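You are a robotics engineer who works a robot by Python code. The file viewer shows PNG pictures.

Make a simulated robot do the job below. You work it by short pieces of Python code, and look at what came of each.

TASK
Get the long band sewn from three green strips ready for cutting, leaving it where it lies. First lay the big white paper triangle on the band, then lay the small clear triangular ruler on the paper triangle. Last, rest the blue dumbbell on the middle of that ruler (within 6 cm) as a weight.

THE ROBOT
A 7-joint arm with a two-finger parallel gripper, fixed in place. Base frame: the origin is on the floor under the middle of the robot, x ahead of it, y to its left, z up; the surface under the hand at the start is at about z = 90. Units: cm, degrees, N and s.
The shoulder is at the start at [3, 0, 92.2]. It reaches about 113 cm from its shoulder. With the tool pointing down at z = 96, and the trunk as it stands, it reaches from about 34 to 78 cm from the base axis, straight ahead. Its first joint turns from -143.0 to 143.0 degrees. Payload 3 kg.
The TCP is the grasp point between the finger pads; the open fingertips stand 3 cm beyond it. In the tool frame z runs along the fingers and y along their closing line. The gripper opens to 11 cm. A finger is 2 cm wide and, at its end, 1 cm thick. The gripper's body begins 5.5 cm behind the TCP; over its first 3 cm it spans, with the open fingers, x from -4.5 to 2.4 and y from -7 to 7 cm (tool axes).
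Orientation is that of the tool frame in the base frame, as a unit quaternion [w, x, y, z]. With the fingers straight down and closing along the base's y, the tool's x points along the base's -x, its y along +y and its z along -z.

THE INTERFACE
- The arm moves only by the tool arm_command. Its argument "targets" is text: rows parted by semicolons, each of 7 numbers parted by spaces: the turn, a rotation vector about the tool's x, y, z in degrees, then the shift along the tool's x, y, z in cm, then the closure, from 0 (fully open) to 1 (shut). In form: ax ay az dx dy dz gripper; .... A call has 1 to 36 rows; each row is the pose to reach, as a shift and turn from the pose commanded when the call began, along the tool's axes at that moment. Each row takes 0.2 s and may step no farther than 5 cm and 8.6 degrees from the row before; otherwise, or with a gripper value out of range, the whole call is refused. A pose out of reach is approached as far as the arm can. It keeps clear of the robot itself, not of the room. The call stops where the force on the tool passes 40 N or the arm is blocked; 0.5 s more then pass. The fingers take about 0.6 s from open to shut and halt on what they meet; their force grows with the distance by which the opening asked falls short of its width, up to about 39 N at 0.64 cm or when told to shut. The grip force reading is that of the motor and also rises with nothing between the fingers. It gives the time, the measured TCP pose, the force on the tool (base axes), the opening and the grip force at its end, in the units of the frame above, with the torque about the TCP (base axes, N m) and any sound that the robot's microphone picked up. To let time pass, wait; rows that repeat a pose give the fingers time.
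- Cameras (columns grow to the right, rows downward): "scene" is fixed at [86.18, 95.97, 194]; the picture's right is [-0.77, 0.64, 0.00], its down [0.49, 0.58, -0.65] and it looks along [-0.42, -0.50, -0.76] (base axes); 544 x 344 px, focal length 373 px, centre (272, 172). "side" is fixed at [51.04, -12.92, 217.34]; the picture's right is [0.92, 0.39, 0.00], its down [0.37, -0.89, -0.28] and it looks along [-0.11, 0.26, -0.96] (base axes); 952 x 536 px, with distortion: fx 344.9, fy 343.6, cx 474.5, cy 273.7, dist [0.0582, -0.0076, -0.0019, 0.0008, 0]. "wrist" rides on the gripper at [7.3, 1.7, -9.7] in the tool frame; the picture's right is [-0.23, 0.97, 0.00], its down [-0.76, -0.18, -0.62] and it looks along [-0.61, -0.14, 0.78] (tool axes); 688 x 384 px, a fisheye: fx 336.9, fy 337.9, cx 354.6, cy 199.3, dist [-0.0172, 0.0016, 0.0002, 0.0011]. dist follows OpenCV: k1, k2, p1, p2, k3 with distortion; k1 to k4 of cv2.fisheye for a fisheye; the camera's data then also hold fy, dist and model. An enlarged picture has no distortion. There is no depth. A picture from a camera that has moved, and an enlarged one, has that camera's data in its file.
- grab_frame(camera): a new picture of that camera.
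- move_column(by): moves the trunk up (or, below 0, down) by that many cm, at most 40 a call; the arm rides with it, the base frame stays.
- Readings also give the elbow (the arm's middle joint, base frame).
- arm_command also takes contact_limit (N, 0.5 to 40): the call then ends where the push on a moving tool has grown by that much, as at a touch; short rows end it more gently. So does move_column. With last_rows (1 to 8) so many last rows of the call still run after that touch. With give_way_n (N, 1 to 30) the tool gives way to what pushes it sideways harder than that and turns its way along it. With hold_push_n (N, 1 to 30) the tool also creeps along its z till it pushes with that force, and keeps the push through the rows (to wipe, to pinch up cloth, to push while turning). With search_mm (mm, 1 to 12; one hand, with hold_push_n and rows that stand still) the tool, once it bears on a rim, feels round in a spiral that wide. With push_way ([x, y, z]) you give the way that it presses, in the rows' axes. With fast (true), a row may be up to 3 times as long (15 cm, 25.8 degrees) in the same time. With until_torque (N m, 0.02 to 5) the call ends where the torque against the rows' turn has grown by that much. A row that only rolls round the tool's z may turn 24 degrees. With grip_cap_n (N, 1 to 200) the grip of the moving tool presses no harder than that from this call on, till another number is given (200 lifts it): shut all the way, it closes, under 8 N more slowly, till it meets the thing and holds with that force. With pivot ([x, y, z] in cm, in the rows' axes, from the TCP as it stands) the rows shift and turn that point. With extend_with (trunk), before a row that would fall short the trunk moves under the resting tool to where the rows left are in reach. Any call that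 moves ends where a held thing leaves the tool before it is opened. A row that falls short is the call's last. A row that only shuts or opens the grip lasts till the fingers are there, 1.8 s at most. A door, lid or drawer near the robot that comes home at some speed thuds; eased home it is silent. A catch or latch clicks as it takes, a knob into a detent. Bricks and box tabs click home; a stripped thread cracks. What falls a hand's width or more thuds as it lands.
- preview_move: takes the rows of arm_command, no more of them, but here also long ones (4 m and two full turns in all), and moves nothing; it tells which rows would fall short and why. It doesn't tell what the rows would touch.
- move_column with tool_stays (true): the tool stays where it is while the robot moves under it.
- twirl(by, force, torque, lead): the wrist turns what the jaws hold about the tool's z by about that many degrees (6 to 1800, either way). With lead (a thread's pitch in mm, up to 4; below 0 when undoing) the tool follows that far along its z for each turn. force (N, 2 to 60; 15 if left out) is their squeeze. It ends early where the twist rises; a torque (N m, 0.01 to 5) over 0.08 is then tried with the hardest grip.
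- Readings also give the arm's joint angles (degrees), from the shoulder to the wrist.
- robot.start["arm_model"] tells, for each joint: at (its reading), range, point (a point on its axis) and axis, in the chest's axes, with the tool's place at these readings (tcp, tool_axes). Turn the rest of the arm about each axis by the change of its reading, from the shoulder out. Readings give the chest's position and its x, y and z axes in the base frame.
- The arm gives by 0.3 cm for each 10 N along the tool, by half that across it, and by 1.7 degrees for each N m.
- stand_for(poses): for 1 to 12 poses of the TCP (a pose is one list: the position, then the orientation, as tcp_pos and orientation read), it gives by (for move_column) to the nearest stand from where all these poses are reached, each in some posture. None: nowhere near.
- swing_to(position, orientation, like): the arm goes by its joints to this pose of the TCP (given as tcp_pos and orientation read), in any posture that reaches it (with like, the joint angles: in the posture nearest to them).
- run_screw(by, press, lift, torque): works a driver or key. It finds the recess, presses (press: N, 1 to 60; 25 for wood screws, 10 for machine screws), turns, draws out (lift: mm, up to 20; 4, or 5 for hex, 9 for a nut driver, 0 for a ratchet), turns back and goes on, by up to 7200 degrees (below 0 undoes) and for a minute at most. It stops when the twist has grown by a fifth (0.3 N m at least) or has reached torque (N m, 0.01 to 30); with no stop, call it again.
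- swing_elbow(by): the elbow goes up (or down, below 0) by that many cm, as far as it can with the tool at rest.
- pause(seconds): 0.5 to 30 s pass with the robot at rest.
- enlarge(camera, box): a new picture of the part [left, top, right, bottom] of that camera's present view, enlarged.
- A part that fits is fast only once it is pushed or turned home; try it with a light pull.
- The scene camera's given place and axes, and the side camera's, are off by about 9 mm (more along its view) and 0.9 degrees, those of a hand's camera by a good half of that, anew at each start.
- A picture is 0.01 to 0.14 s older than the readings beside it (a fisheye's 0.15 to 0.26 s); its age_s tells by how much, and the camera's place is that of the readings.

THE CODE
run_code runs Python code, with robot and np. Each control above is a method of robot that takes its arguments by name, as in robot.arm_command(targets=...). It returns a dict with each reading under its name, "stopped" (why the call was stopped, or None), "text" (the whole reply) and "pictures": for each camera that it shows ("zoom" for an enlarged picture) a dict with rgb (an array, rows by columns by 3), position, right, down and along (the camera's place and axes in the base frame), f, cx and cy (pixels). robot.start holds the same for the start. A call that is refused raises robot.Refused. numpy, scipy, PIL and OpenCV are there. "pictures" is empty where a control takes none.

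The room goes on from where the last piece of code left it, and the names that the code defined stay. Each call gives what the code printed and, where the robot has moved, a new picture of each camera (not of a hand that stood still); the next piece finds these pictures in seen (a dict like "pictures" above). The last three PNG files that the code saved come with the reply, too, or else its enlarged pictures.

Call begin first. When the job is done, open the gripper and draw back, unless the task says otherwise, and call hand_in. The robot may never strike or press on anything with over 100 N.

Request:
begin()

```text
The code runs in /workdir/runs/start0.
clock: 0.0
tcp_pos: [40.43, 39.41, 111.1]
orientation: [0.001, 0.0, 1.0, 0.0]
ft_force: [-0.4, 0.7, 0.1]
moment: [0.01, 0.03, -0.02]
grip_width: 11.02
finger_force: 0.2
joint angles: [-41.9, 9.0, -3.7, 17.8, 6.6, 27.2, 44.3]
elbow: [24.3, 23.88, 143.18]
trunk travel left (down, up): [-30.0, 19.0]
chest position: [-0.0, -0.08, 100.57]
chest axes: [[1.0, -0.0002, -0.0004], [0.0002, 1.0, -0.0001], [0.0004, 0.0001, 1.0]]
at 0 s; pictures: scene, wrist, side
```

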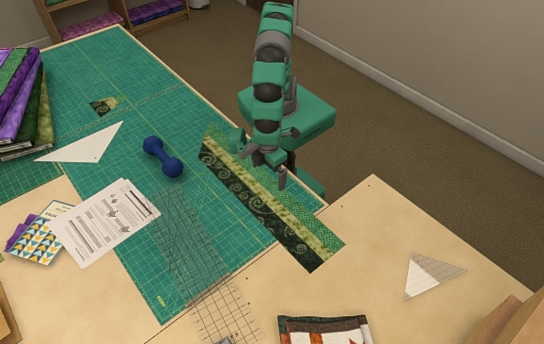

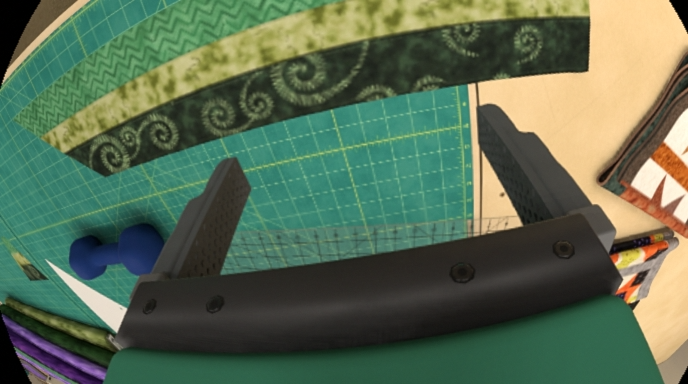

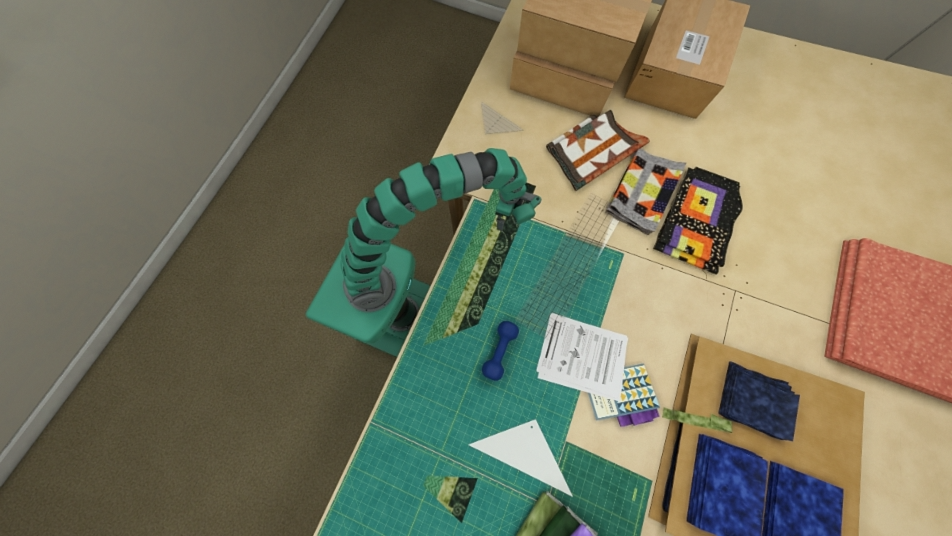

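```python
import cv2, json
from PIL import Image
print(robot.start.keys())
print(robot.start['arm_model'])
for k,v in robot.start['pictures'].items():
    print(k,{a:b for a,b in v.items() if a!='rgb'})
def sv(r,name):
    p=r['pictures']
    for k,v in p.items():
        Image.fromarray(v['rgb']).save(name+'.png')
        return v
z1=sv(robot.enlarge(camera='side',box=[450,400,600,520]),'z1')
z2=sv(robot.enlarge(camera='side',box=[450,80,570,160]),'z2')
z3=sv(robot.enlarge(camera='scene',box=[380,230,490,320]),'z3')
print({a:b for a,b in z1.items() if a!='rgb'}, z1['rgb'].shape)
```

```text
dict_keys(['stopped', 'text', 'clock', 'tcp_pos', 'orientation', 'ft_force', 'moment', 'grip_width', 'finger_force', 'joint angles', 'elbow', 'trunk travel left (down, up)', 'chest position', 'chest axes', 'pictures', 'arm_model'])
{'at': [-41.89, 9.0, -3.68, 17.81, 6.63, 27.21, 44.28], 'range': [[-141.0, 141.0], [-24.0, 37.0], [-36.0, 36.0], [-17.0, 37.0], [-164.0, 164.0], [-39.0, 39.0], [-172.0, 172.0]], 'point': [[2.96, -0.01, -8.35], [5.45, 2.23, 14.1], [9.99, 6.93, 26.92], [24.1, 23.75, 42.77], [29.2, 28.72, 41.72], [40.23, 39.47, 30.22], [40.23, 39.47, 24.22]], 'axis': [[0.0004, 0.0001, -1.0], [-2.003, 2.2334, -0.0007], [1.327, 1.1898, -0.9075], [-2.8215, 2.7982, -0.4572], [0.7085, 0.6906, -0.1454], [-2.0941, 2.1482, -0.0004], [0.0002, 0.0, -1.0]], 'slides': [False, False, False, False, False, False, False], 'tcp': [40.23, 39.47, 10.72], 'tool_axes': [[-1.0, 0.0001, -0.0002], [0.0001, 1.0, 0.0], [0.0002, 0.0, -1.0]]}
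scene {'position': array([ 86.18,  95.97, 194.  ]), 'right': array([-0.7664,  0.6424,  0.    ]), 'down': array([ 0.4873,  0.5814, -0.6516]), 'along': array([-0.4186, -0.4993, -0.7586]), 'f': 373.2, 'cx': 272.0, 'cy': 172.0, 'age_s': 0.075}
wrist {'position': array([ 32.99,  41.23, 120.83]), 'right': array([0.2287, 0.9735, 0.0016]), 'down': array([ 0.7613, -0.1799,  0.623 ]), 'along': array([ 0.6068, -0.1412, -0.7822]), 'f': 336.9, 'cx': 354.6, 'cy': 199.3, 'fy': 337.9, 'dist': array([-0.0172,  0.0016,  0.0002,  0.0011]), 'model': 'fisheye', 'age_s': 0.194}
side {'position': array([ 51.04, -12.92, 217.34]), 'right': array([0.9225, 0.3861, 0.    ]), 'down': array([ 0.371 , -0.8864, -0.2769]), 'along': array([-0.1069,  0.2555, -0.9609]), 'f': 344.9, 'cx': 474.5, 'cy': 273.7, 'fy': 343.6, 'dist': array([ 0.0582, -0.0076, -0.0019,  0.0008,  0.    ]), 'model': 'radial', 'age_s': 0.058}
{'position': array([ 51.04, -12.92, 217.34]), 'right': array([0.9225, 0.3861, 0.    ]), 'down': array([ 0.371 , -0.8864, -0.2769]), 'along': array([-0.1069,  0.2555, -0.9609]), 'f': 1589.0, 'cx': 247.2, 'cy': -577.0, 'age_s': 0.058} (537, 952, 3)
at 0 s; pictures: z1.png, z2.png, z3.png
```

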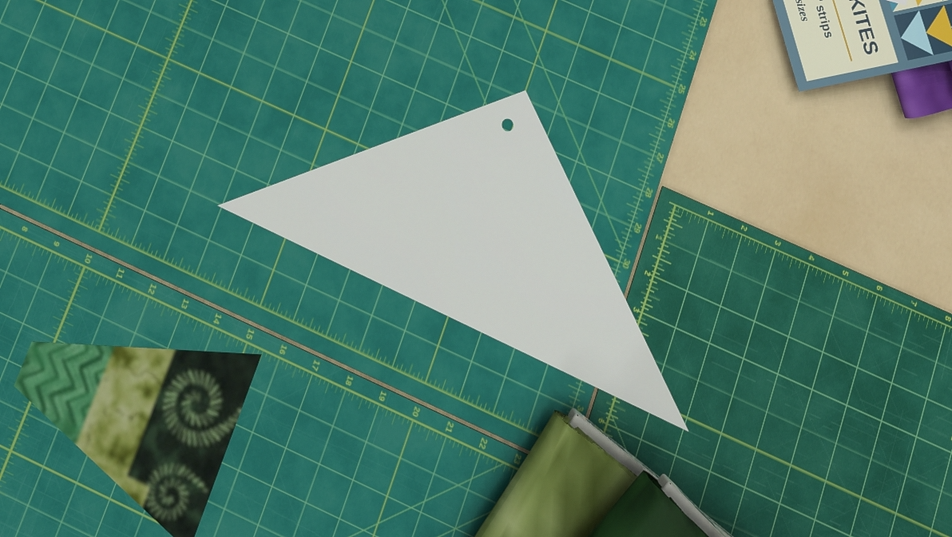

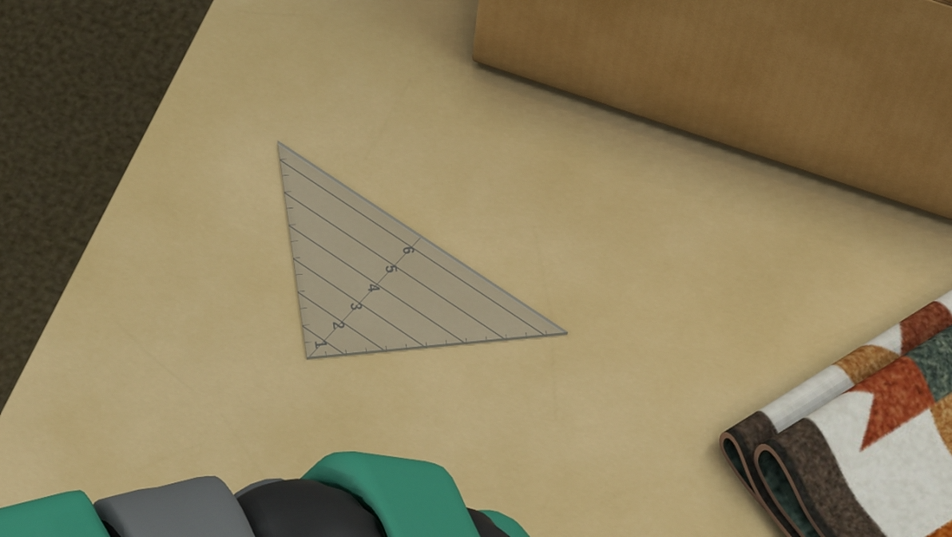

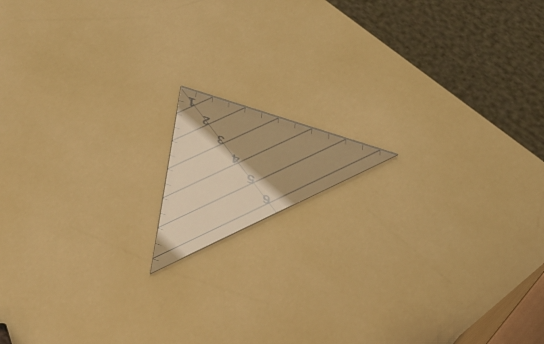

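```python
from scipy.spatial.transform import Rotation as Rot
def ray(c,u,v):
    f=c['f']; fy=c.get('fy',f)
    m=c.get('model')
    K=np.array([[f,0,c['cx']],[0,fy,c['cy']],[0,0,1]],float)
    pt=np.array([[[u,v]]],float)
    if m=='fisheye':
        x,y=cv2.fisheye.undistortPoints(pt,K,np.array(c['dist'],float))[0,0]
    elif m=='radial':
        x,y=cv2.undistortPoints(pt,K,np.array(c['dist'],float))[0,0]
    else:
        x=(u-c['cx'])/f; y=(v-c['cy'])/fy
    d=x*np.array(c['right'])+y*np.array(c['down'])+np.array(c['along'])
    return d/np.linalg.norm(d)
def onz(c,u,v,z=90.):
    d=ray(c,u,v); p=np.array(c['position'])
    return p+d*(z-p[2])/d[2]
def proj(c,P):
    P=np.asarray(P,float); sh=P.shape[:-1]; P=P.reshape(-1,3)-np.array(c['position'])
    X=P@np.array(c['right']);Y=P@np.array(c['down']);Z=P@np.array(c['along'])
    f=c['f']; fy=c.get('fy',f); m=c.get('model')
    if m=='fisheye':
        r=np.hypot(X,Y); th=np.arctan2(r,Z); k=c['dist']
        td=th*(1+k[0]*th**2+k[1]*th**4+k[2]*th**6+k[3]*th**8)
        x=X/np.maximum(r,1e-9)*td; y=Y/np.maximum(r,1e-9)*td
    else:
        Z=np.where(Z<1e-3,1e-3,Z)
        x=X/Z;y=Y/Z
        if m=='radial':
            k1,k2,p1,p2,k3=c['dist']; r2=x*x+y*y
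            s=1+k1*r2+k2*r2**2+k3*r2**3
            x,y=x*s+2*p1*x*y+p2*(r2+2*x*x), y*s+p1*(r2+2*y*y)+2*p2*x*y
    return np.stack([f*x+c['cx'],fy*y+c['cy']],-1).reshape(sh+(2,))
def ortho(c,x0,x1,y0,y1,z=90.,s=8,grid=10,name=None):
    # picture: up = +x, left = +y
    xs=x1-np.arange(int((x1-x0)*s))/s; ys=y1-np.arange(int((y1-y0)*s))/s
    X,Y=np.meshgrid(xs,ys,indexing='ij')
    uv=proj(c,np.stack([X,Y,np.full_like(X,z)],-1)).astype(np.float32)
    im=cv2.remap(np.ascontiguousarray(c['rgb']),uv[...,0],uv[...,1],cv2.INTER_CUBIC)
    if grid:
        ov=im.copy()
        for x in np.arange(np.ceil(x0/grid)*grid,x1,grid):
            r=int(round((x1-x)*s)); cv2.line(ov,(0,r),(im.shape[1],r),(255,0,0),1)
        for y in np.arange(np.ceil(y0/grid)*grid,y1,grid):
            r=int(round((y1-y)*s)); cv2.line(ov,(r,0),(r,im.shape[0]),(255,0,0),1)
        im=cv2.addWeighted(im,0.65,ov,0.35,0)
        for x in np.arange(np.ceil(x0/grid)*grid,x1,grid):
            r=int(round((x1-x)*s)); cv2.putText(im,'x%g'%x,(2,r-2),0,0.4,(255,255,0),1)
        for y in np.arange(np.ceil(y0/grid)*grid,y1,grid):
            r=int(round((y1-y)*s)); cv2.putText(im,'y%g'%y,(r+2,12),0,0.4,(255,255,0),1)
    if name: Image.fromarray(im).save(name+'.png')
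    return im
S0=robot.start['pictures']
ortho(S0['side'],0,110,-80,110,s=6,name='o1')
ortho(S0['scene'],0,110,-80,110,s=6,name='o2')
print('paper',[onz(z1,*p).round(1) for p in [(219,206),(526,91),(688,431),(507,125)]])
print('ruler side',[onz(z2,*p).round(1) for p in [(278,142),(307,358),(568,333)]])
print('ruler scene',[onz(z3,*p).round(1) for p in [(398,154),(181,87),(150,274)]])
```

```text
paper [array([ 57.9, -34.8,  90. ]), array([ 76. , -18.8,  90. ]), array([ 94.1, -35.3,  90. ]), array([ 75.5, -21.5,  90. ])]
ruler side [array([ 8.9, 95.1, 90. ]), array([16.9, 80.5, 90. ]), array([31.4, 88.6, 90. ])]
ruler scene [array([ 8.7, 95. , 90. ]), array([16.9, 80.5, 90. ]), array([31.4, 88.4, 90. ])]
at 0 s; pictures: o1.png, o2.png
```

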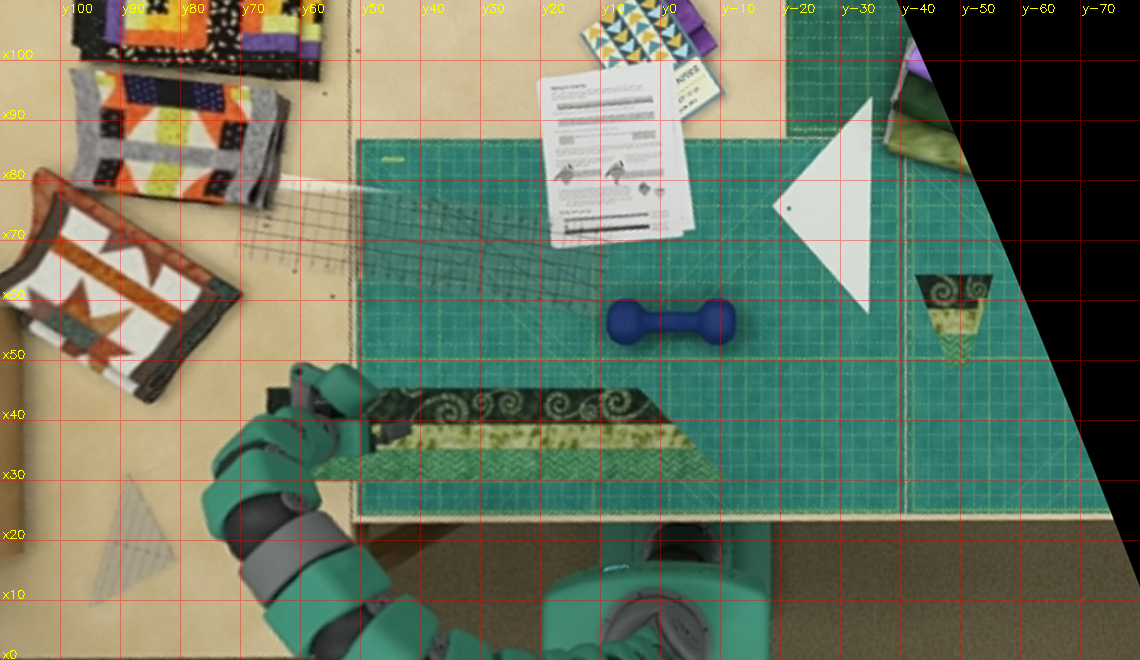

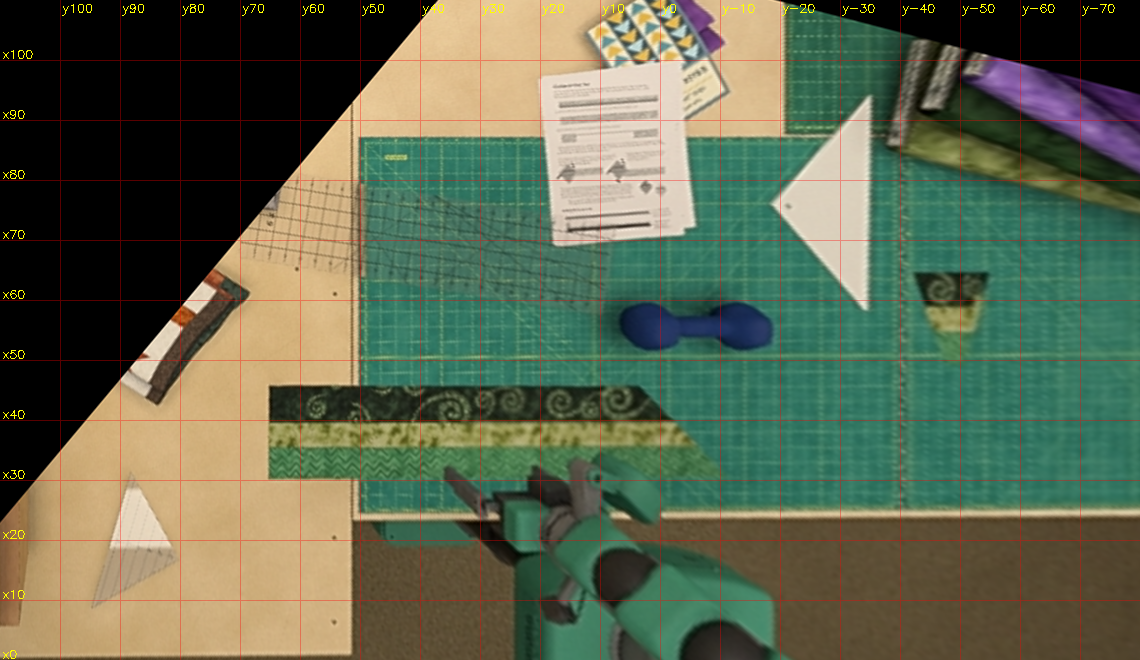

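```python
z4=sv(robot.enlarge(camera='scene',box=[125,125,205,185]),'z4')
z5=sv(robot.enlarge(camera='scene',box=[30,110,130,175]),'z5')
z6=sv(robot.enlarge(camera='side',box=[410,290,560,390]),'z6')
```

```text
at 0 s; pictures: z4.png, z5.png, z6.png
```

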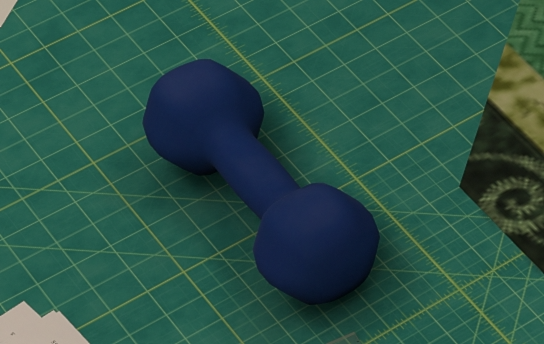

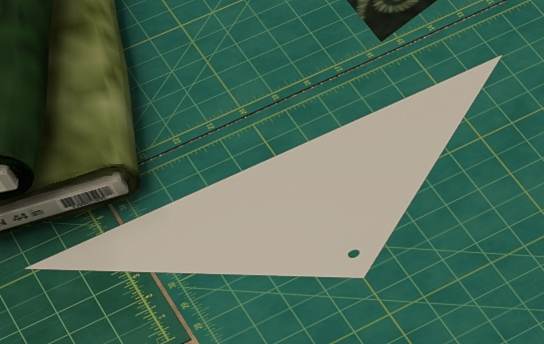

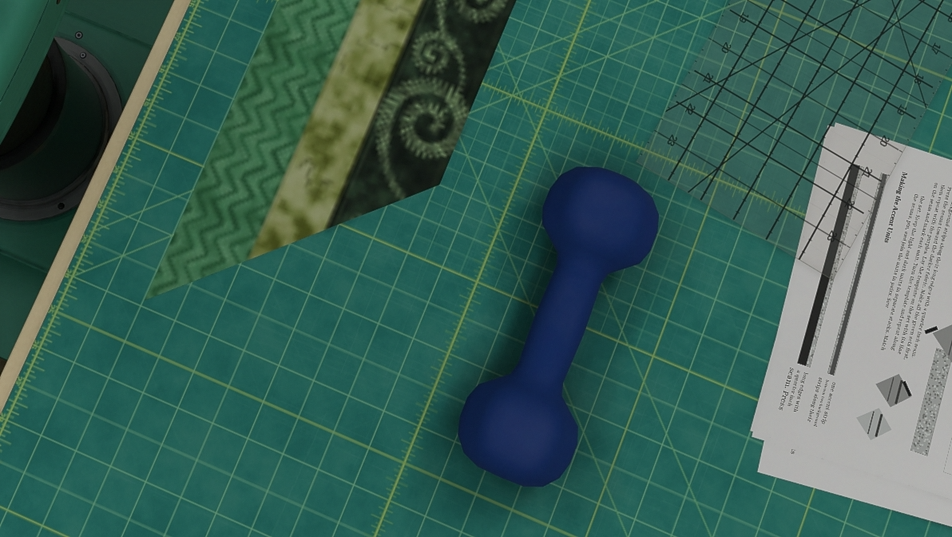

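```python
R0=np.diag([-1.,1,-1])
def Rz(a): return Rot.from_euler('z',a,degrees=True).as_matrix()
def Rax(ax,a):
    ax=np.array(ax,float); return Rot.from_rotvec(ax/np.linalg.norm(ax)*np.radians(a)).as_matrix()
def Ryaw(a): return Rz(a)@R0
def q2R(q): return Rot.from_quat([q[1],q[2],q[3],q[0]]).as_matrix()
def R2q(R):
    q=Rot.from_matrix(R).as_quat(); return [float(q[3]),float(q[0]),float(q[1]),float(q[2])]
ST={'r':robot.start,'g':0.0}
def cur():
    r=ST['r']; return np.array(r['tcp_pos'],float), q2R(r['orientation'])
def show(r,tag=''):
    print(tag,'t',r.get('clock'),'pos',r.get('tcp_pos'),'q',r.get('orientation'),'F',r.get('ft_force'),'M',r.get('moment'),'w',r.get('grip_width'),'ff',r.get('finger_force'),'stop',r.get('stopped'))
def upd(r,tag='',quiet=False):
    if 'tcp_pos' in r: ST['r']=r
    if not quiet: show(r,tag)
    return r
def rows_for(poses,p0=None,Rc=None):
    if p0 is None: p0,Rc=cur()
    out=[]
    for p,R,g in poses:
        rv=np.degrees(Rot.from_matrix(Rc.T@R).as_rotvec()); d=Rc.T@(np.array(p,float)-p0)
        out.append(' '.join('%.3f'%v for v in list(rv)+list(d))+' %.4f'%g)
    return '; '.join(out)
def interp(p0,Ra,p1,Rb,g,sc=3.,sd=6.,nmin=1,ease=False):
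    rv=Rot.from_matrix(Ra.T@Rb).as_rotvec()
    n=max(nmin,int(np.ceil(np.linalg.norm(p1-p0)/sc)),int(np.ceil(np.degrees(np.linalg.norm(rv))/sd)))
    if ease:
        n=int(np.ceil(n*1.58))+1
        ts=[(1-np.cos(np.pi*(i+1)/n))/2 for i in range(n)]
    else: ts=[(i+1)/n for i in range(n)]
    return [(p0+(p1-p0)*t,Ra@Rot.from_rotvec(rv*t).as_matrix(),g) for t in ts]
def go(p=None,R=None,g=None,sc=3.,sd=6.,ease=False,hold=0,quiet=False,**kw):
    p0,Ra=cur()
    p=p0 if p is None else np.array(p,float); R=Ra if R is None else R
    if g is None: g=ST['g']
    ST['g']=g
    ps=interp(p0,Ra,p,R,g,sc,sd,ease=ease)+[(p,R,g)]*hold
    while ps:
        ch,ps=ps[:36],ps[36:]
        r=upd(robot.arm_command(targets=rows_for(ch),**kw),quiet=quiet or bool(ps))
        if r['stopped']: 
            print('STOPPED',r['text']); break
    return r
def prev(p,R):
    r=robot.preview_move(targets=rows_for([(np.array(p,float),R,ST['g'])])); print(r['text']); return r
prev([52,-25,112],Ryaw(0))
for nm,p,y in [('paperA',[70,-30,93.3],20),('paperC',[82,-30,93.3],-20),('ruler',[19,88,93.3],0),('ruler',[19,88,93.3],90),('ruler',[19,88,93.3],180),('band',[38,25,93.5],0),('band',[38,25,93.5],90),('dumb',[56,-2,94],90)]:
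    print(nm,robot.stand_for(poses=[p+R2q(Ryaw(y))])['text'])
```

```text
every row is in reach
paperA by: 10.0
paperC by: None
ruler by: None
ruler by: None
ruler by: None
band by: 0.0
band by: 0.0
dumb by: 0.0
at 0 s; pictures: scene, wrist, side
```

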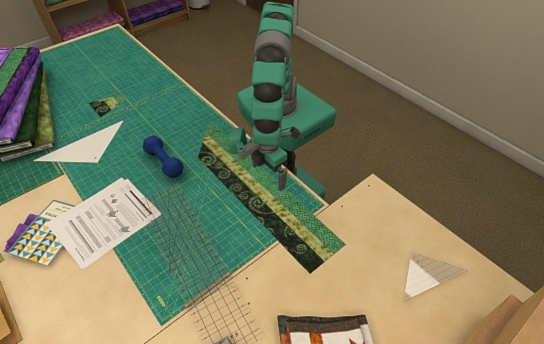

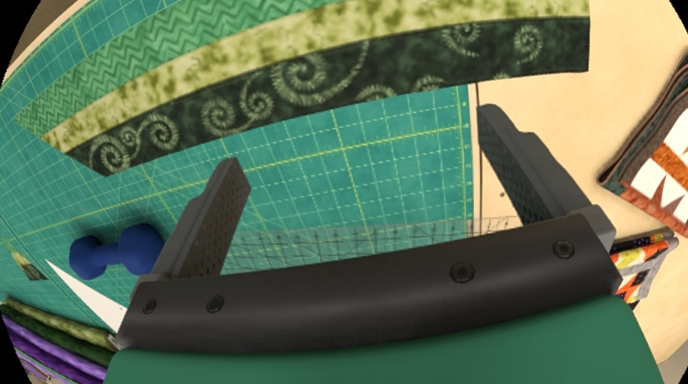

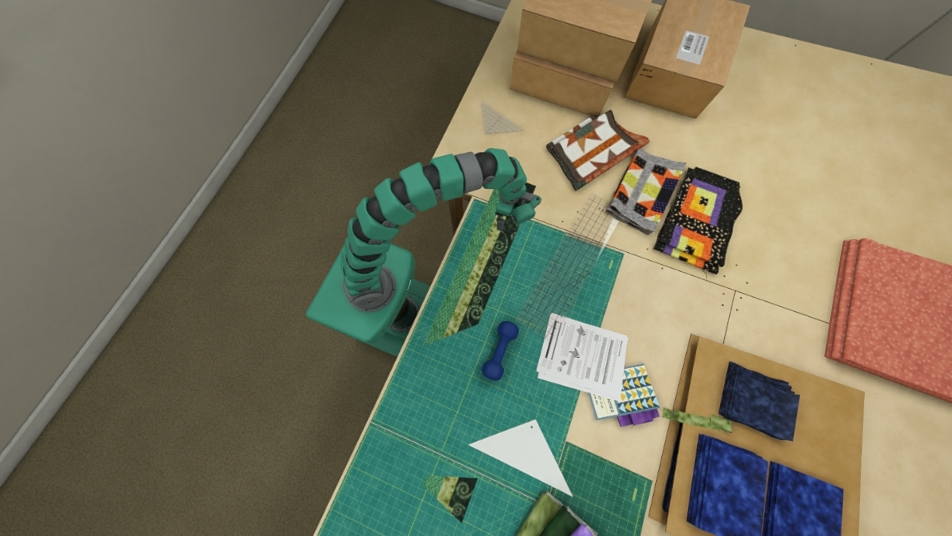

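```python
import time
def Rlean(az,tilt,roll=0):
    # tool leaning so that fingers point outward along azimuth az by tilt; roll about the tool z
    return Rz(az)@Rax([0,1,0],-tilt)@Rz(roll)@R0
def sf(p,R):
    r=robot.stand_for(poses=[[float(v) for v in p]+R2q(R)]); return r.get('by')
t=time.time()
for az in (78,-25):
  for tilt in (0,10,20,30,45,60,80,90):
    out=[]
    for rad in (60,70,76,80,84,88,92,96,100):
        R=Rlean(az,tilt); tip=np.array([rad*np.cos(np.radians(az)),rad*np.sin(np.radians(az)),90.2])
        out.append((rad,sf(tip-3*R[:,2],R)))
    print(az,tilt,out)
print(time.time()-t)
```

```text
78 0 [(60, 0.0), (70, 0.0), (76, 10.0), (80, None), (84, None), (88, None), (92, None), (96, None), (100, None)]
78 10 [(60, 0.0), (70, 0.0), (76, 0.0), (80, 10.0), (84, None), (88, None), (92, None), (96, None), (100, None)]
78 20 [(60, 0.0), (70, 0.0), (76, 0.0), (80, 0.0), (84, 10.0), (88, None), (92, None), (96, None), (100, None)]
78 30 [(60, 0.0), (70, 0.0), (76, 0.0), (80, 0.0), (84, 0.0), (88, 10.0), (92, None), (96, None), (100, None)]
78 45 [(60, 0.0), (70, 0.0), (76, 0.0), (80, 0.0), (84, 0.0), (88, 0.0), (92, 10.0), (96, 10.0), (100, None)]
78 60 [(60, -10.0), (70, 0.0), (76, 0.0), (80, 0.0), (84, 0.0), (88, 0.0), (92, 0.0), (96, 0.0), (100, 0.0)]
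78 80 [(60, 10.0), (70, 0.0), (76, 0.0), (80, 0.0), (84, 0.0), (88, 0.0), (92, 0.0), (96, 0.0), (100, 0.0)]
78 90 [(60, 10.0), (70, 0.0), (76, 0.0), (80, 0.0), (84, 0.0), (88, 0.0), (92, 0.0), (96, 0.0), (100, 0.0)]
-25 0 [(60, 0.0), (70, 0.0), (76, 10.0), (80, 10.0), (84, None), (88, None), (92, None), (96, None), (100, None)]
-25 10 [(60, 0.0), (70, 0.0), (76, 0.0), (80, 10.0), (84, 10.0), (88, None), (92, None), (96, None), (100, None)]
-25 20 [(60, 0.0), (70, 0.0), (76, 0.0), (80, 0.0), (84, 10.0), (88, 10.0), (92, None), (96, None), (100, None)]
-25 30 [(60, 0.0), (70, 0.0), (76, 0.0), (80, 0.0), (84, 0.0), (88, 10.0), (92, 10.0), (96, None), (100, None)]
-25 45 [(60, 0.0), (70, 0.0), (76, 0.0), (80, 0.0), (84, 0.0), (88, 0.0), (92, 0.0), (96, 10.0), (100, None)]
-25 60 [(60, -20.0), (70, 0.0), (76, 0.0), (80, 0.0), (84, 0.0), (88, 0.0), (92, 0.0), (96, 0.0), (100, 0.0)]
-25 80 [(60, None), (70, 0.0), (76, 0.0), (80, 0.0), (84, 0.0), (88, 0.0), (92, 0.0), (96, 0.0), (100, 0.0)]
-25 90 [(60, 10.0), (70, 0.0), (76, 0.0), (80, 0.0), (84, 0.0), (88, 0.0), (92, 0.0), (96, 0.0), (100, 0.0)]
18.895210027694702
at 0 s; pictures: scene, wrist, side
```

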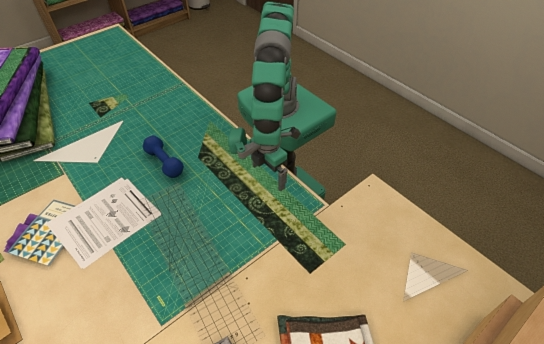

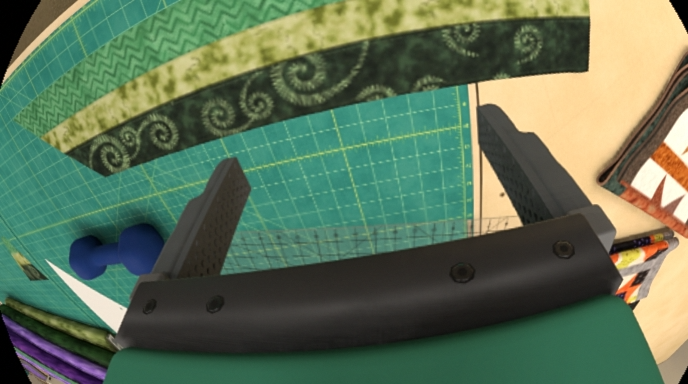

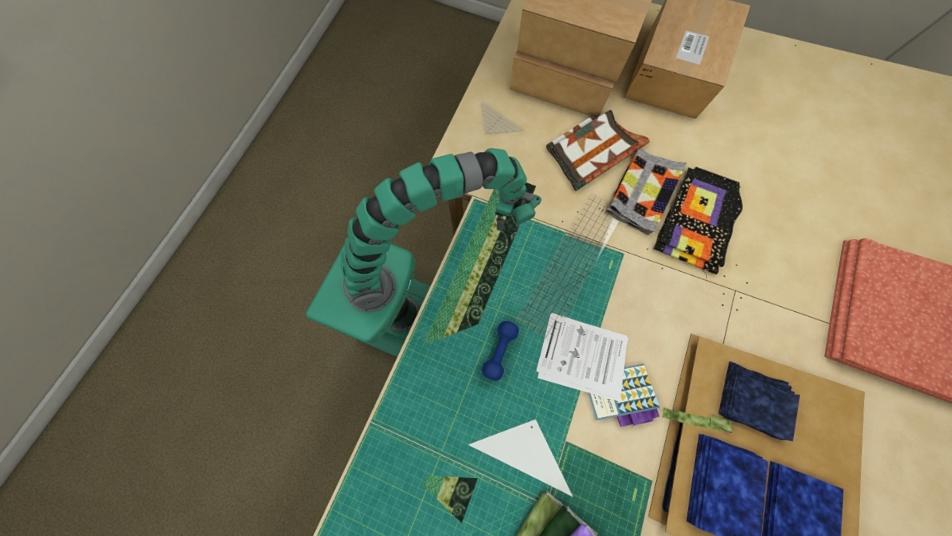

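```python
r=upd(robot.move_column(by=10))
prev([60,-28,112],Ryaw(0))
r=go([60,-28,114],Ryaw(0),sc=4,ease=True)
print(r['text'])
```

```text
t 1.8 pos [40.37, 39.55, 121.09] q [0.0, 0.0, 1.0, 0.0] F [1.1, 0.7, 0.1] M [0.04, -0.04, 0.01] w 11.02 ff 0.1 stop None
every row is in reach
 t 8.7 pos [59.84, -28.12, 114.07] q [0.0, 0.0, 1.0, 0.0] F [-0.1, 0.0, -0.2] M [-0.02, -0.01, -0.04] w 11.02 ff 0.0 stop None
clock: 8.7
tcp_pos: [59.84, -28.12, 114.07]
orientation: [0.0, 0.0, 1.0, 0.0]
ft_force: [-0.1, 0.0, -0.2]
moment: [-0.02, -0.01, -0.04]
grip_width: 11.02
finger_force: 0.0
joint angles: [-0.8, 14.7, 18.4, 10.5, -25.6, 29.4, -25.7]
elbow: [39.04, -18.03, 144.37]
joints allow a turn about the tool's z of: [210.0, -140.0]
trunk travel left (down, up): [-40.0, 9.0]
chest position: [-0.09, -0.03, 110.51]
chest axes: [[1.0, 0.0, -0.0007], [0.0, 1.0, 0.0001], [0.0007, -0.0001, 1.0]]
at 9 s; pictures: scene, wrist, side
```

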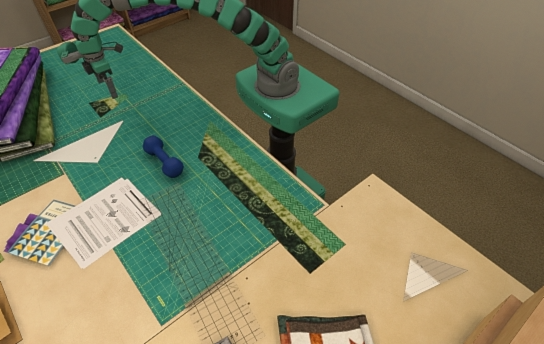

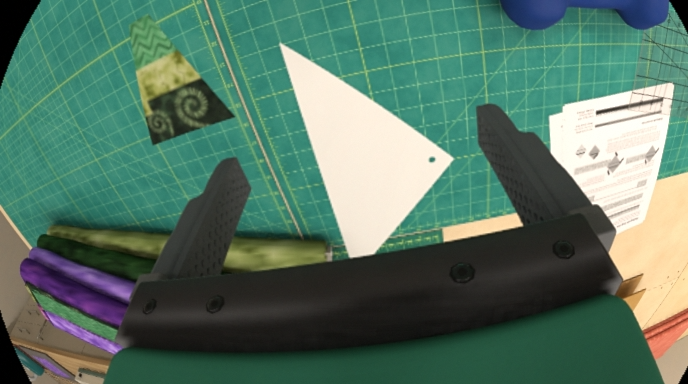

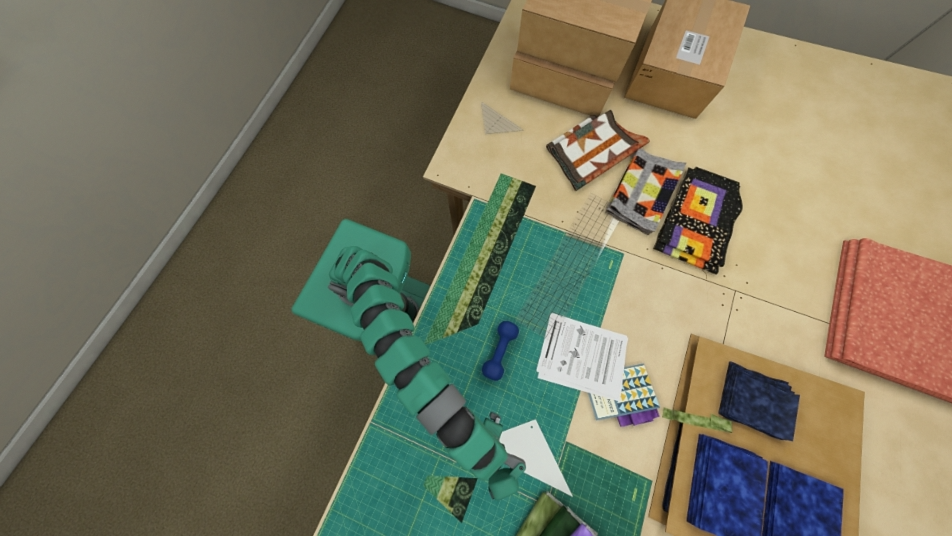

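```python
REF={k:dict(v) for k,v in seen.items()}
w=seen['wrist']
print('paper',[onz(w,*p).round(2) for p in [(280,43),(454,159),(432,159)]])
bandref=sv(robot.enlarge(camera='side',box=[380,160,600,360]),'bandref')
r=go([58,-34,97],Ryaw(0),sc=3,ease=True)
zz=sv(robot.enlarge(camera='wrist',box=[270,60,470,200]),'zz')
```

```text
paper [array([ 57.49, -35.43,  90.  ]), array([ 75.4 , -19.49,  90.  ]), array([ 74.84, -22.21,  90.  ])]
 t 11.8 pos [58.14, -34.06, 97.05] q [0.0, 0.0, 1.0, 0.0] F [0.6, 0.3, -0.5] M [0.01, -0.01, 0.0] w 11.02 ff 0.0 stop None
at 12 s; pictures: scene, wrist, side, bandref.png, zz.png
```

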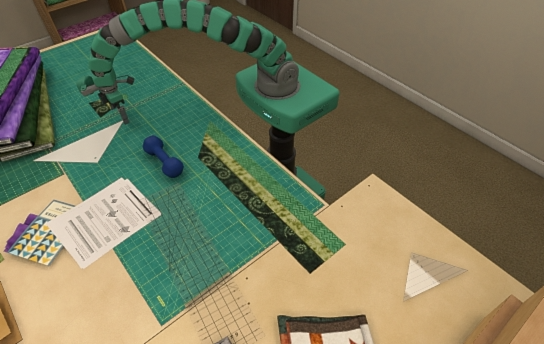

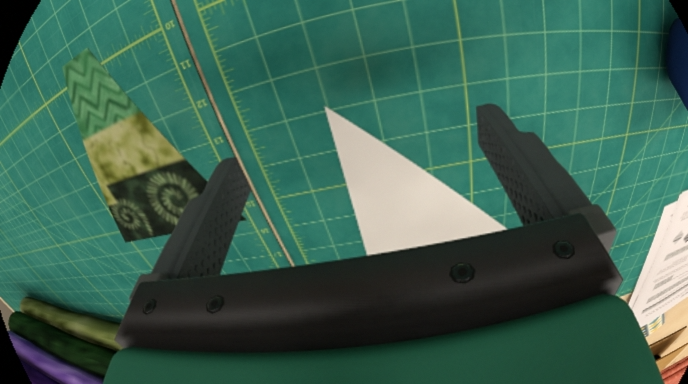

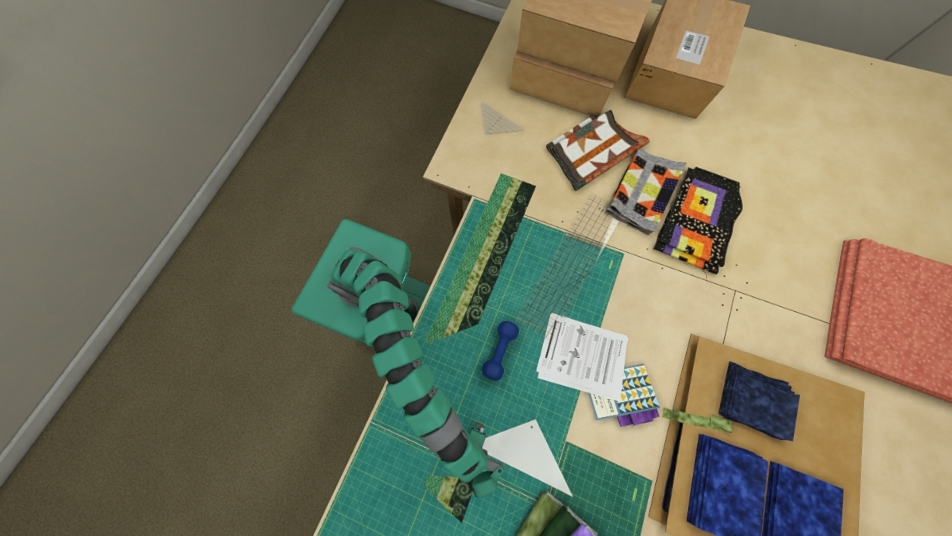

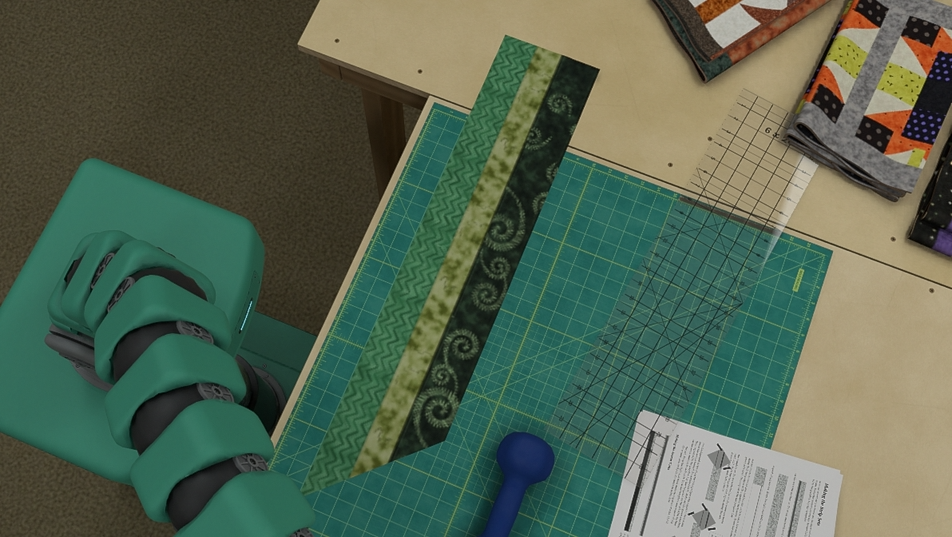

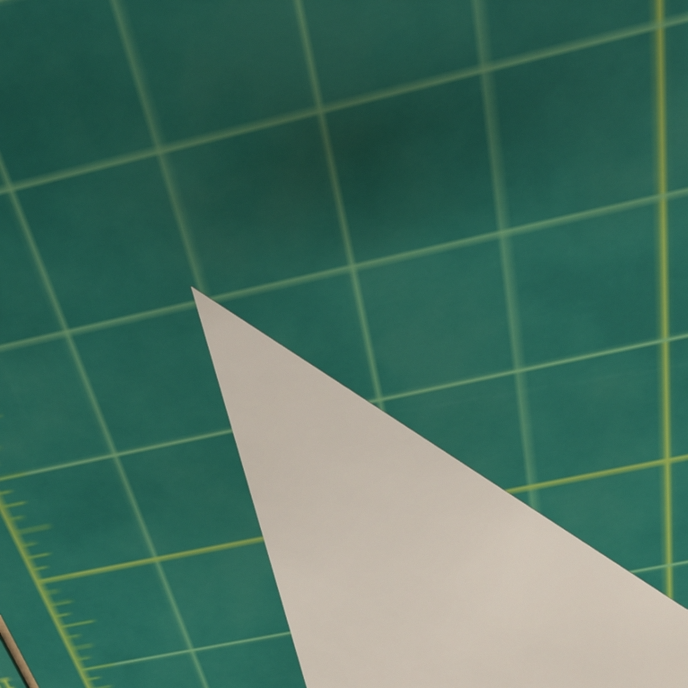

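```python
print('cornerA',onz(zz,191,287).round(2))
go([60,-27,96],Ryaw(0),g=1.0,hold=3)
r=go([60,-27,94],Ryaw(0),sc=1)
r=go([60,-27,92.3],Ryaw(0),sc=0.1,contact_limit=2)
r=upd(robot.pause(seconds=0.6))
zf=sv(robot.enlarge(camera='wrist',box=[280,60,440,220]),'zf')
```

```text
cornerA [ 57.3  -35.33  90.  ]
 t 13.0 pos [59.94, -26.82, 95.95] q [0.001, 0.001, 1.0, 0.001] F [-0.4, 0.7, -0.1] M [0.0, 0.01, 0.01] w 0.02 ff 28.6 stop None
 t 14.1 pos [59.93, -27.06, 93.98] q [-0.003, 0.001, 1.0, -0.001] F [0.4, 1.5, 0.7] M [-0.05, 0.0, -0.02] w 0.02 ff 29.2 stop None
 t 16.7 pos [59.98, -27.14, 93.23] q [0.0, 0.0, 1.0, -0.001] F [1.2, -0.5, 2.3] M [-0.04, -0.02, 0.01] w 0.02 ff 28.7 stop stopped in row 11: the force on the tool changed by as much as was asked; the commanded pose now lies on the row's line, as far along as the tool got
STOPPED clock: 16.7
tcp_pos: [59.98, -27.14, 93.23]
orientation: [0.0, 0.0, 1.0, -0.001]
ft_force: [1.2, -0.5, 2.3]
moment: [-0.04, -0.02, 0.01]
grip_width: 0.02
finger_force: 28.7
joint angles: [-2.1, 18.9, 22.6, 14.5, -26.9, 19.9, -23.5]
elbow: [42.53, -19.6, 131.83]
joints allow a turn about the tool's z of: [200.0, -140.0]
trunk travel left (down, up): [-39.9, 9.1]
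chest position: [0.16, 0.01, 110.29]
chest axes: [[1.0, 0.0, -0.0006], [0.0, 1.0, 0.0], [0.0006, 0.0, 1.0]]
stopped in row 11: the force on the tool changed by as much as was asked; the commanded pose now lies on the row's line, as far along as the tool got
 t 17.3 pos [59.98, -27.13, 93.23] q [0.0, 0.0, 1.0, -0.001] F [0.0, -0.7, 2.2] M [-0.03, -0.07, -0.03] w 0.02 ff 28.4 stop None
at 17 s; pictures: scene, wrist, side, zf.png
```

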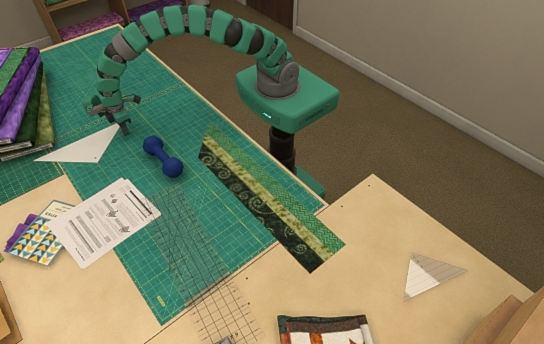

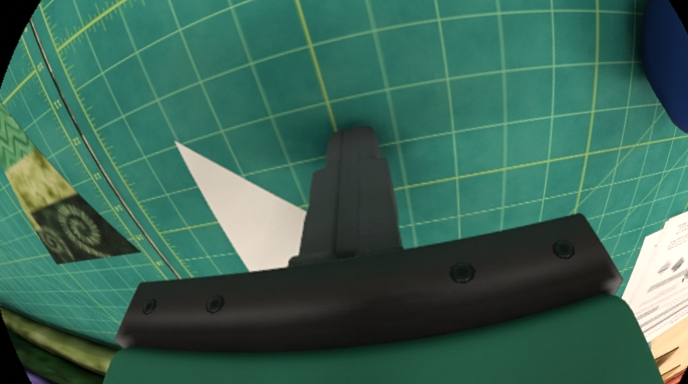

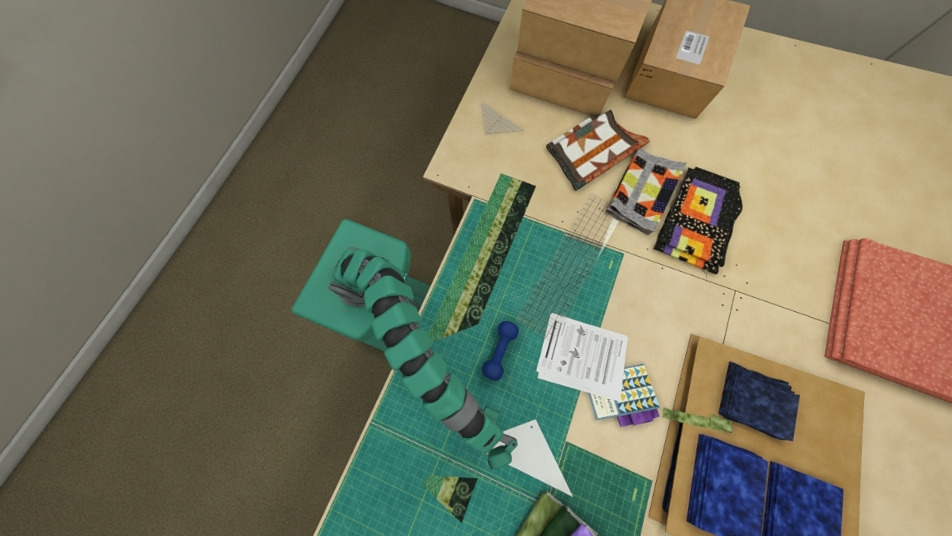

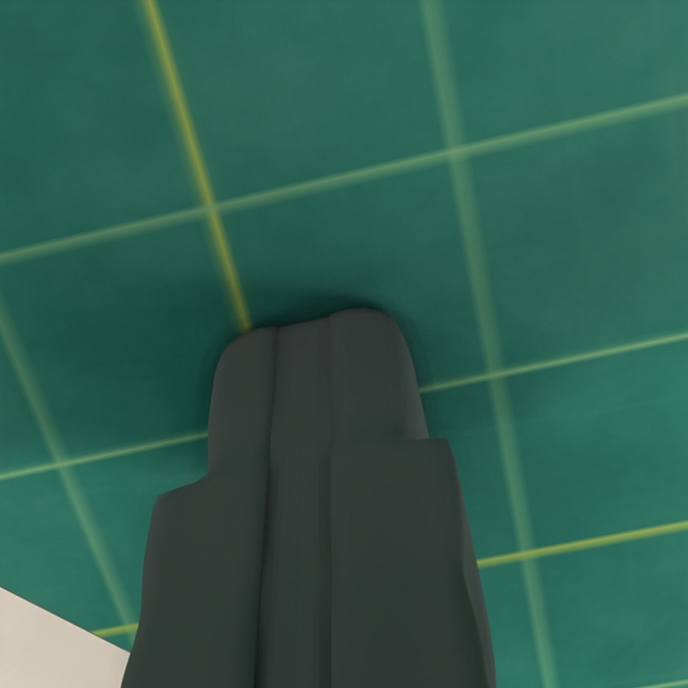

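```python
def fmean(t=0.6):
    r=robot.pause(seconds=t); ST['r']=r; return np.array(r['ft_force'],float)
def probe(xy,R=None,ztop=94.0,zmin=92.4,lim=2,g=None,step=0.08):
    R=Ryaw(0) if R is None else R
    p,_=cur()
    go([p[0],p[1],max(p[2],ztop+0.6)],R,sc=1,quiet=True)
    go([xy[0],xy[1],ztop+0.6],R,g=g,sc=2,quiet=True,ease=True)
    go([xy[0],xy[1],ztop],R,sc=0.5,quiet=True)
    f0=fmean()
    p0,Ra=cur()
    ps=interp(p0,Ra,np.array([xy[0],xy[1],zmin]),R,ST['g'],step,6)
    r=robot.arm_command(targets=rows_for(ps[:36]),contact_limit=lim); ST['r']=r
    f1=fmean()
    print('probe',xy,'pos',ST['r']['tcp_pos'],'f0',f0,'f1',f1,'M',ST['r']['moment'],'stopped',bool(r['stopped']))
    return cur()[0]
probe([64,-26]); probe([66,-32]); probe([64,-26.5]); probe([66,-32.5])
go([66,-32.5,96],Ryaw(0),sc=1)
```

```text
probe [64, -26] pos [63.9, -26.06, 93.14] f0 [-0.6 -0.2  0.1] f1 [2.5 0.8 2. ] M [-0.03, -0.07, 0.0] stopped True
probe [66, -32] pos [65.95, -31.99, 93.28] f0 [0.3 0.5 0.3] f1 [-0.3  1.4  1.8] M [0.03, -0.04, -0.02] stopped True
probe [64, -26.5] pos [64.19, -26.64, 93.18] f0 [-0.7  1.2  0. ] f1 [ 0.5  0.4 -0.3] M [-0.01, 0.03, 0.01] stopped True
probe [66, -32.5] pos [65.97, -32.52, 93.22] f0 [-0.7 -0.5  0.5] f1 [-1.1 -0.5  2.7] M [0.01, -0.01, 0.0] stopped True
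 t 48.3 pos [66.17, -32.42, 95.96] q [0.003, 0.0, 1.0, 0.002] F [-0.2, -0.6, -0.6] M [-0.01, 0.01, 0.02] w 0.02 ff 29.1 stop None
at 48 s; pictures: scene, wrist, side
```

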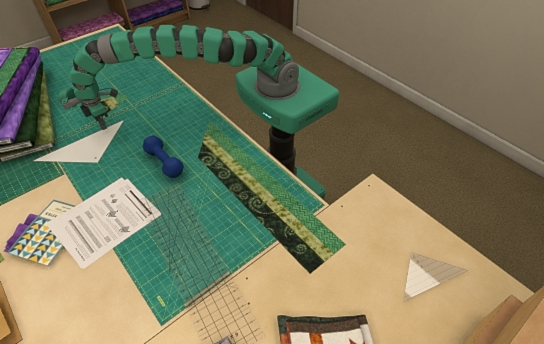

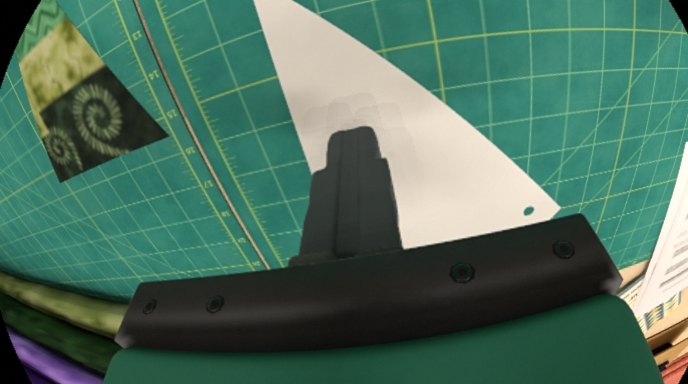

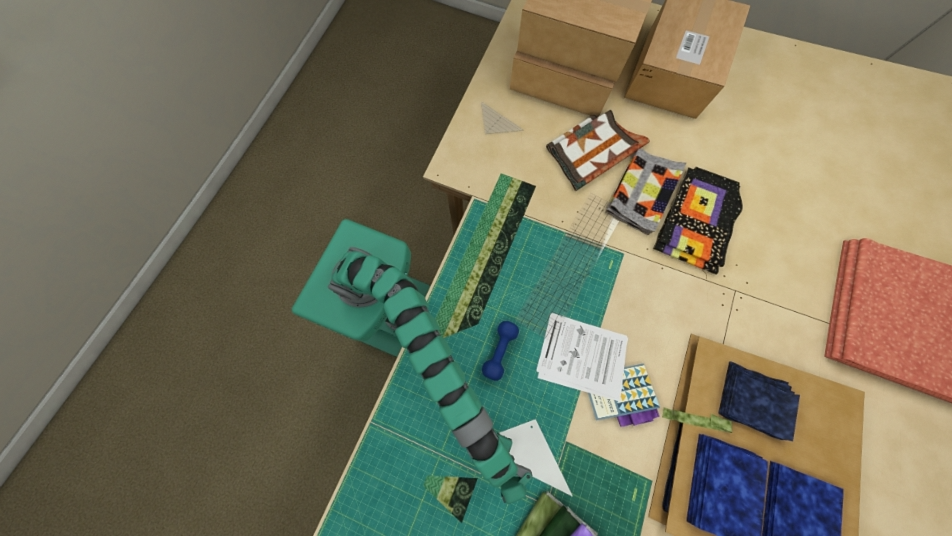

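```python
def Rside(az,pitch=0,up=1,roll=0):
    a,p=np.radians([az,pitch])
    z=np.array([np.cos(a)*np.cos(p),np.sin(a)*np.cos(p),-np.sin(p)])
    y=up*np.array([np.cos(a)*np.sin(p),np.sin(a)*np.sin(p),np.cos(p)])
    x=np.cross(y,z)
    return np.stack([x,y,z],1)@Rz(roll)
print('edge grasp (by relative to trunk +10)')
for y in (-25,-30,-40,-50,-60):
    print(y,[(az,sf([20,y,90.3],Rside(az,0,-1))) for az in (-110,-90,-70,-50,-30,-10,10,30)])
print('band place')
for pitch in (15,35):
  for y in (0,10,20,30,40,50):
    print(pitch,y,[(az,sf([38,y,96],Rside(az,pitch,-1))) for az in (-90,-60,-30,0,30,60,90,120,150)])
```

```text
edge grasp (by relative to trunk +10)
-25 [(-110, None), (-90, None), (-70, None), (-50, None), (-30, None), (-10, None), (10, -10.0), (30, 0.0)]
-30 [(-110, 0.0), (-90, None), (-70, None), (-50, None), (-30, None), (-10, None), (10, 0.0), (30, 0.0)]
-40 [(-110, 0.0), (-90, 0.0), (-70, None), (-50, None), (-30, 0.0), (-10, 0.0), (10, 0.0), (30, 0.0)]
-50 [(-110, 0.0), (-90, 0.0), (-70, 0.0), (-50, 0.0), (-30, 0.0), (-10, 0.0), (10, 0.0), (30, 0.0)]
-60 [(-110, 0.0), (-90, 0.0), (-70, 0.0), (-50, 0.0), (-30, 0.0), (-10, 0.0), (10, 0.0), (30, None)]
band place
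15 0 [(-90, 0.0), (-60, 0.0), (-30, None), (0, None), (30, None), (60, 0.0), (90, 0.0), (120, 0.0), (150, 0.0)]
15 10 [(-90, 0.0), (-60, 0.0), (-30, None), (0, None), (30, None), (60, None), (90, 0.0), (120, 0.0), (150, 0.0)]
15 20 [(-90, 0.0), (-60, 0.0), (-30, 0.0), (0, None), (30, None), (60, None), (90, 0.0), (120, 0.0), (150, 0.0)]
15 30 [(-90, 0.0), (-60, 0.0), (-30, 0.0), (0, 0.0), (30, None), (60, None), (90, 0.0), (120, 0.0), (150, 0.0)]
15 40 [(-90, None), (-60, 0.0), (-30, 0.0), (0, 0.0), (30, None), (60, None), (90, 0.0), (120, 0.0), (150, 0.0)]
15 50 [(-90, None), (-60, None), (-30, 0.0), (0, 0.0), (30, 0.0), (60, 0.0), (90, 0.0), (120, 0.0), (150, 0.0)]
35 0 [(-90, 0.0), (-60, -20.0), (-30, None), (0, None), (30, None), (60, -20.0), (90, 0.0), (120, 0.0), (150, 0.0)]
35 10 [(-90, 0.0), (-60, 0.0), (-30, -30.0), (0, None), (30, None), (60, -30.0), (90, 0.0), (120, 0.0), (150, 0.0)]
35 20 [(-90, 0.0), (-60, 0.0), (-30, 0.0), (0, None), (30, None), (60, -30.0), (90, 0.0), (120, 0.0), (150, 0.0)]
35 30 [(-90, 0.0), (-60, 0.0), (-30, 0.0), (0, -20.0), (30, -30.0), (60, -30.0), (90, 0.0), (120, 0.0), (150, 0.0)]
35 40 [(-90, 0.0), (-60, 0.0), (-30, 0.0), (0, 0.0), (30, -20.0), (60, -20.0), (90, 0.0), (120, 0.0), (150, 0.0)]
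35 50 [(-90, None), (-60, 0.0), (-30, 0.0), (0, 0.0), (30, 0.0), (60, 0.0), (90, 0.0), (120, 0.0), (150, 0.0)]
at 48 s; pictures: scene, wrist, side
```

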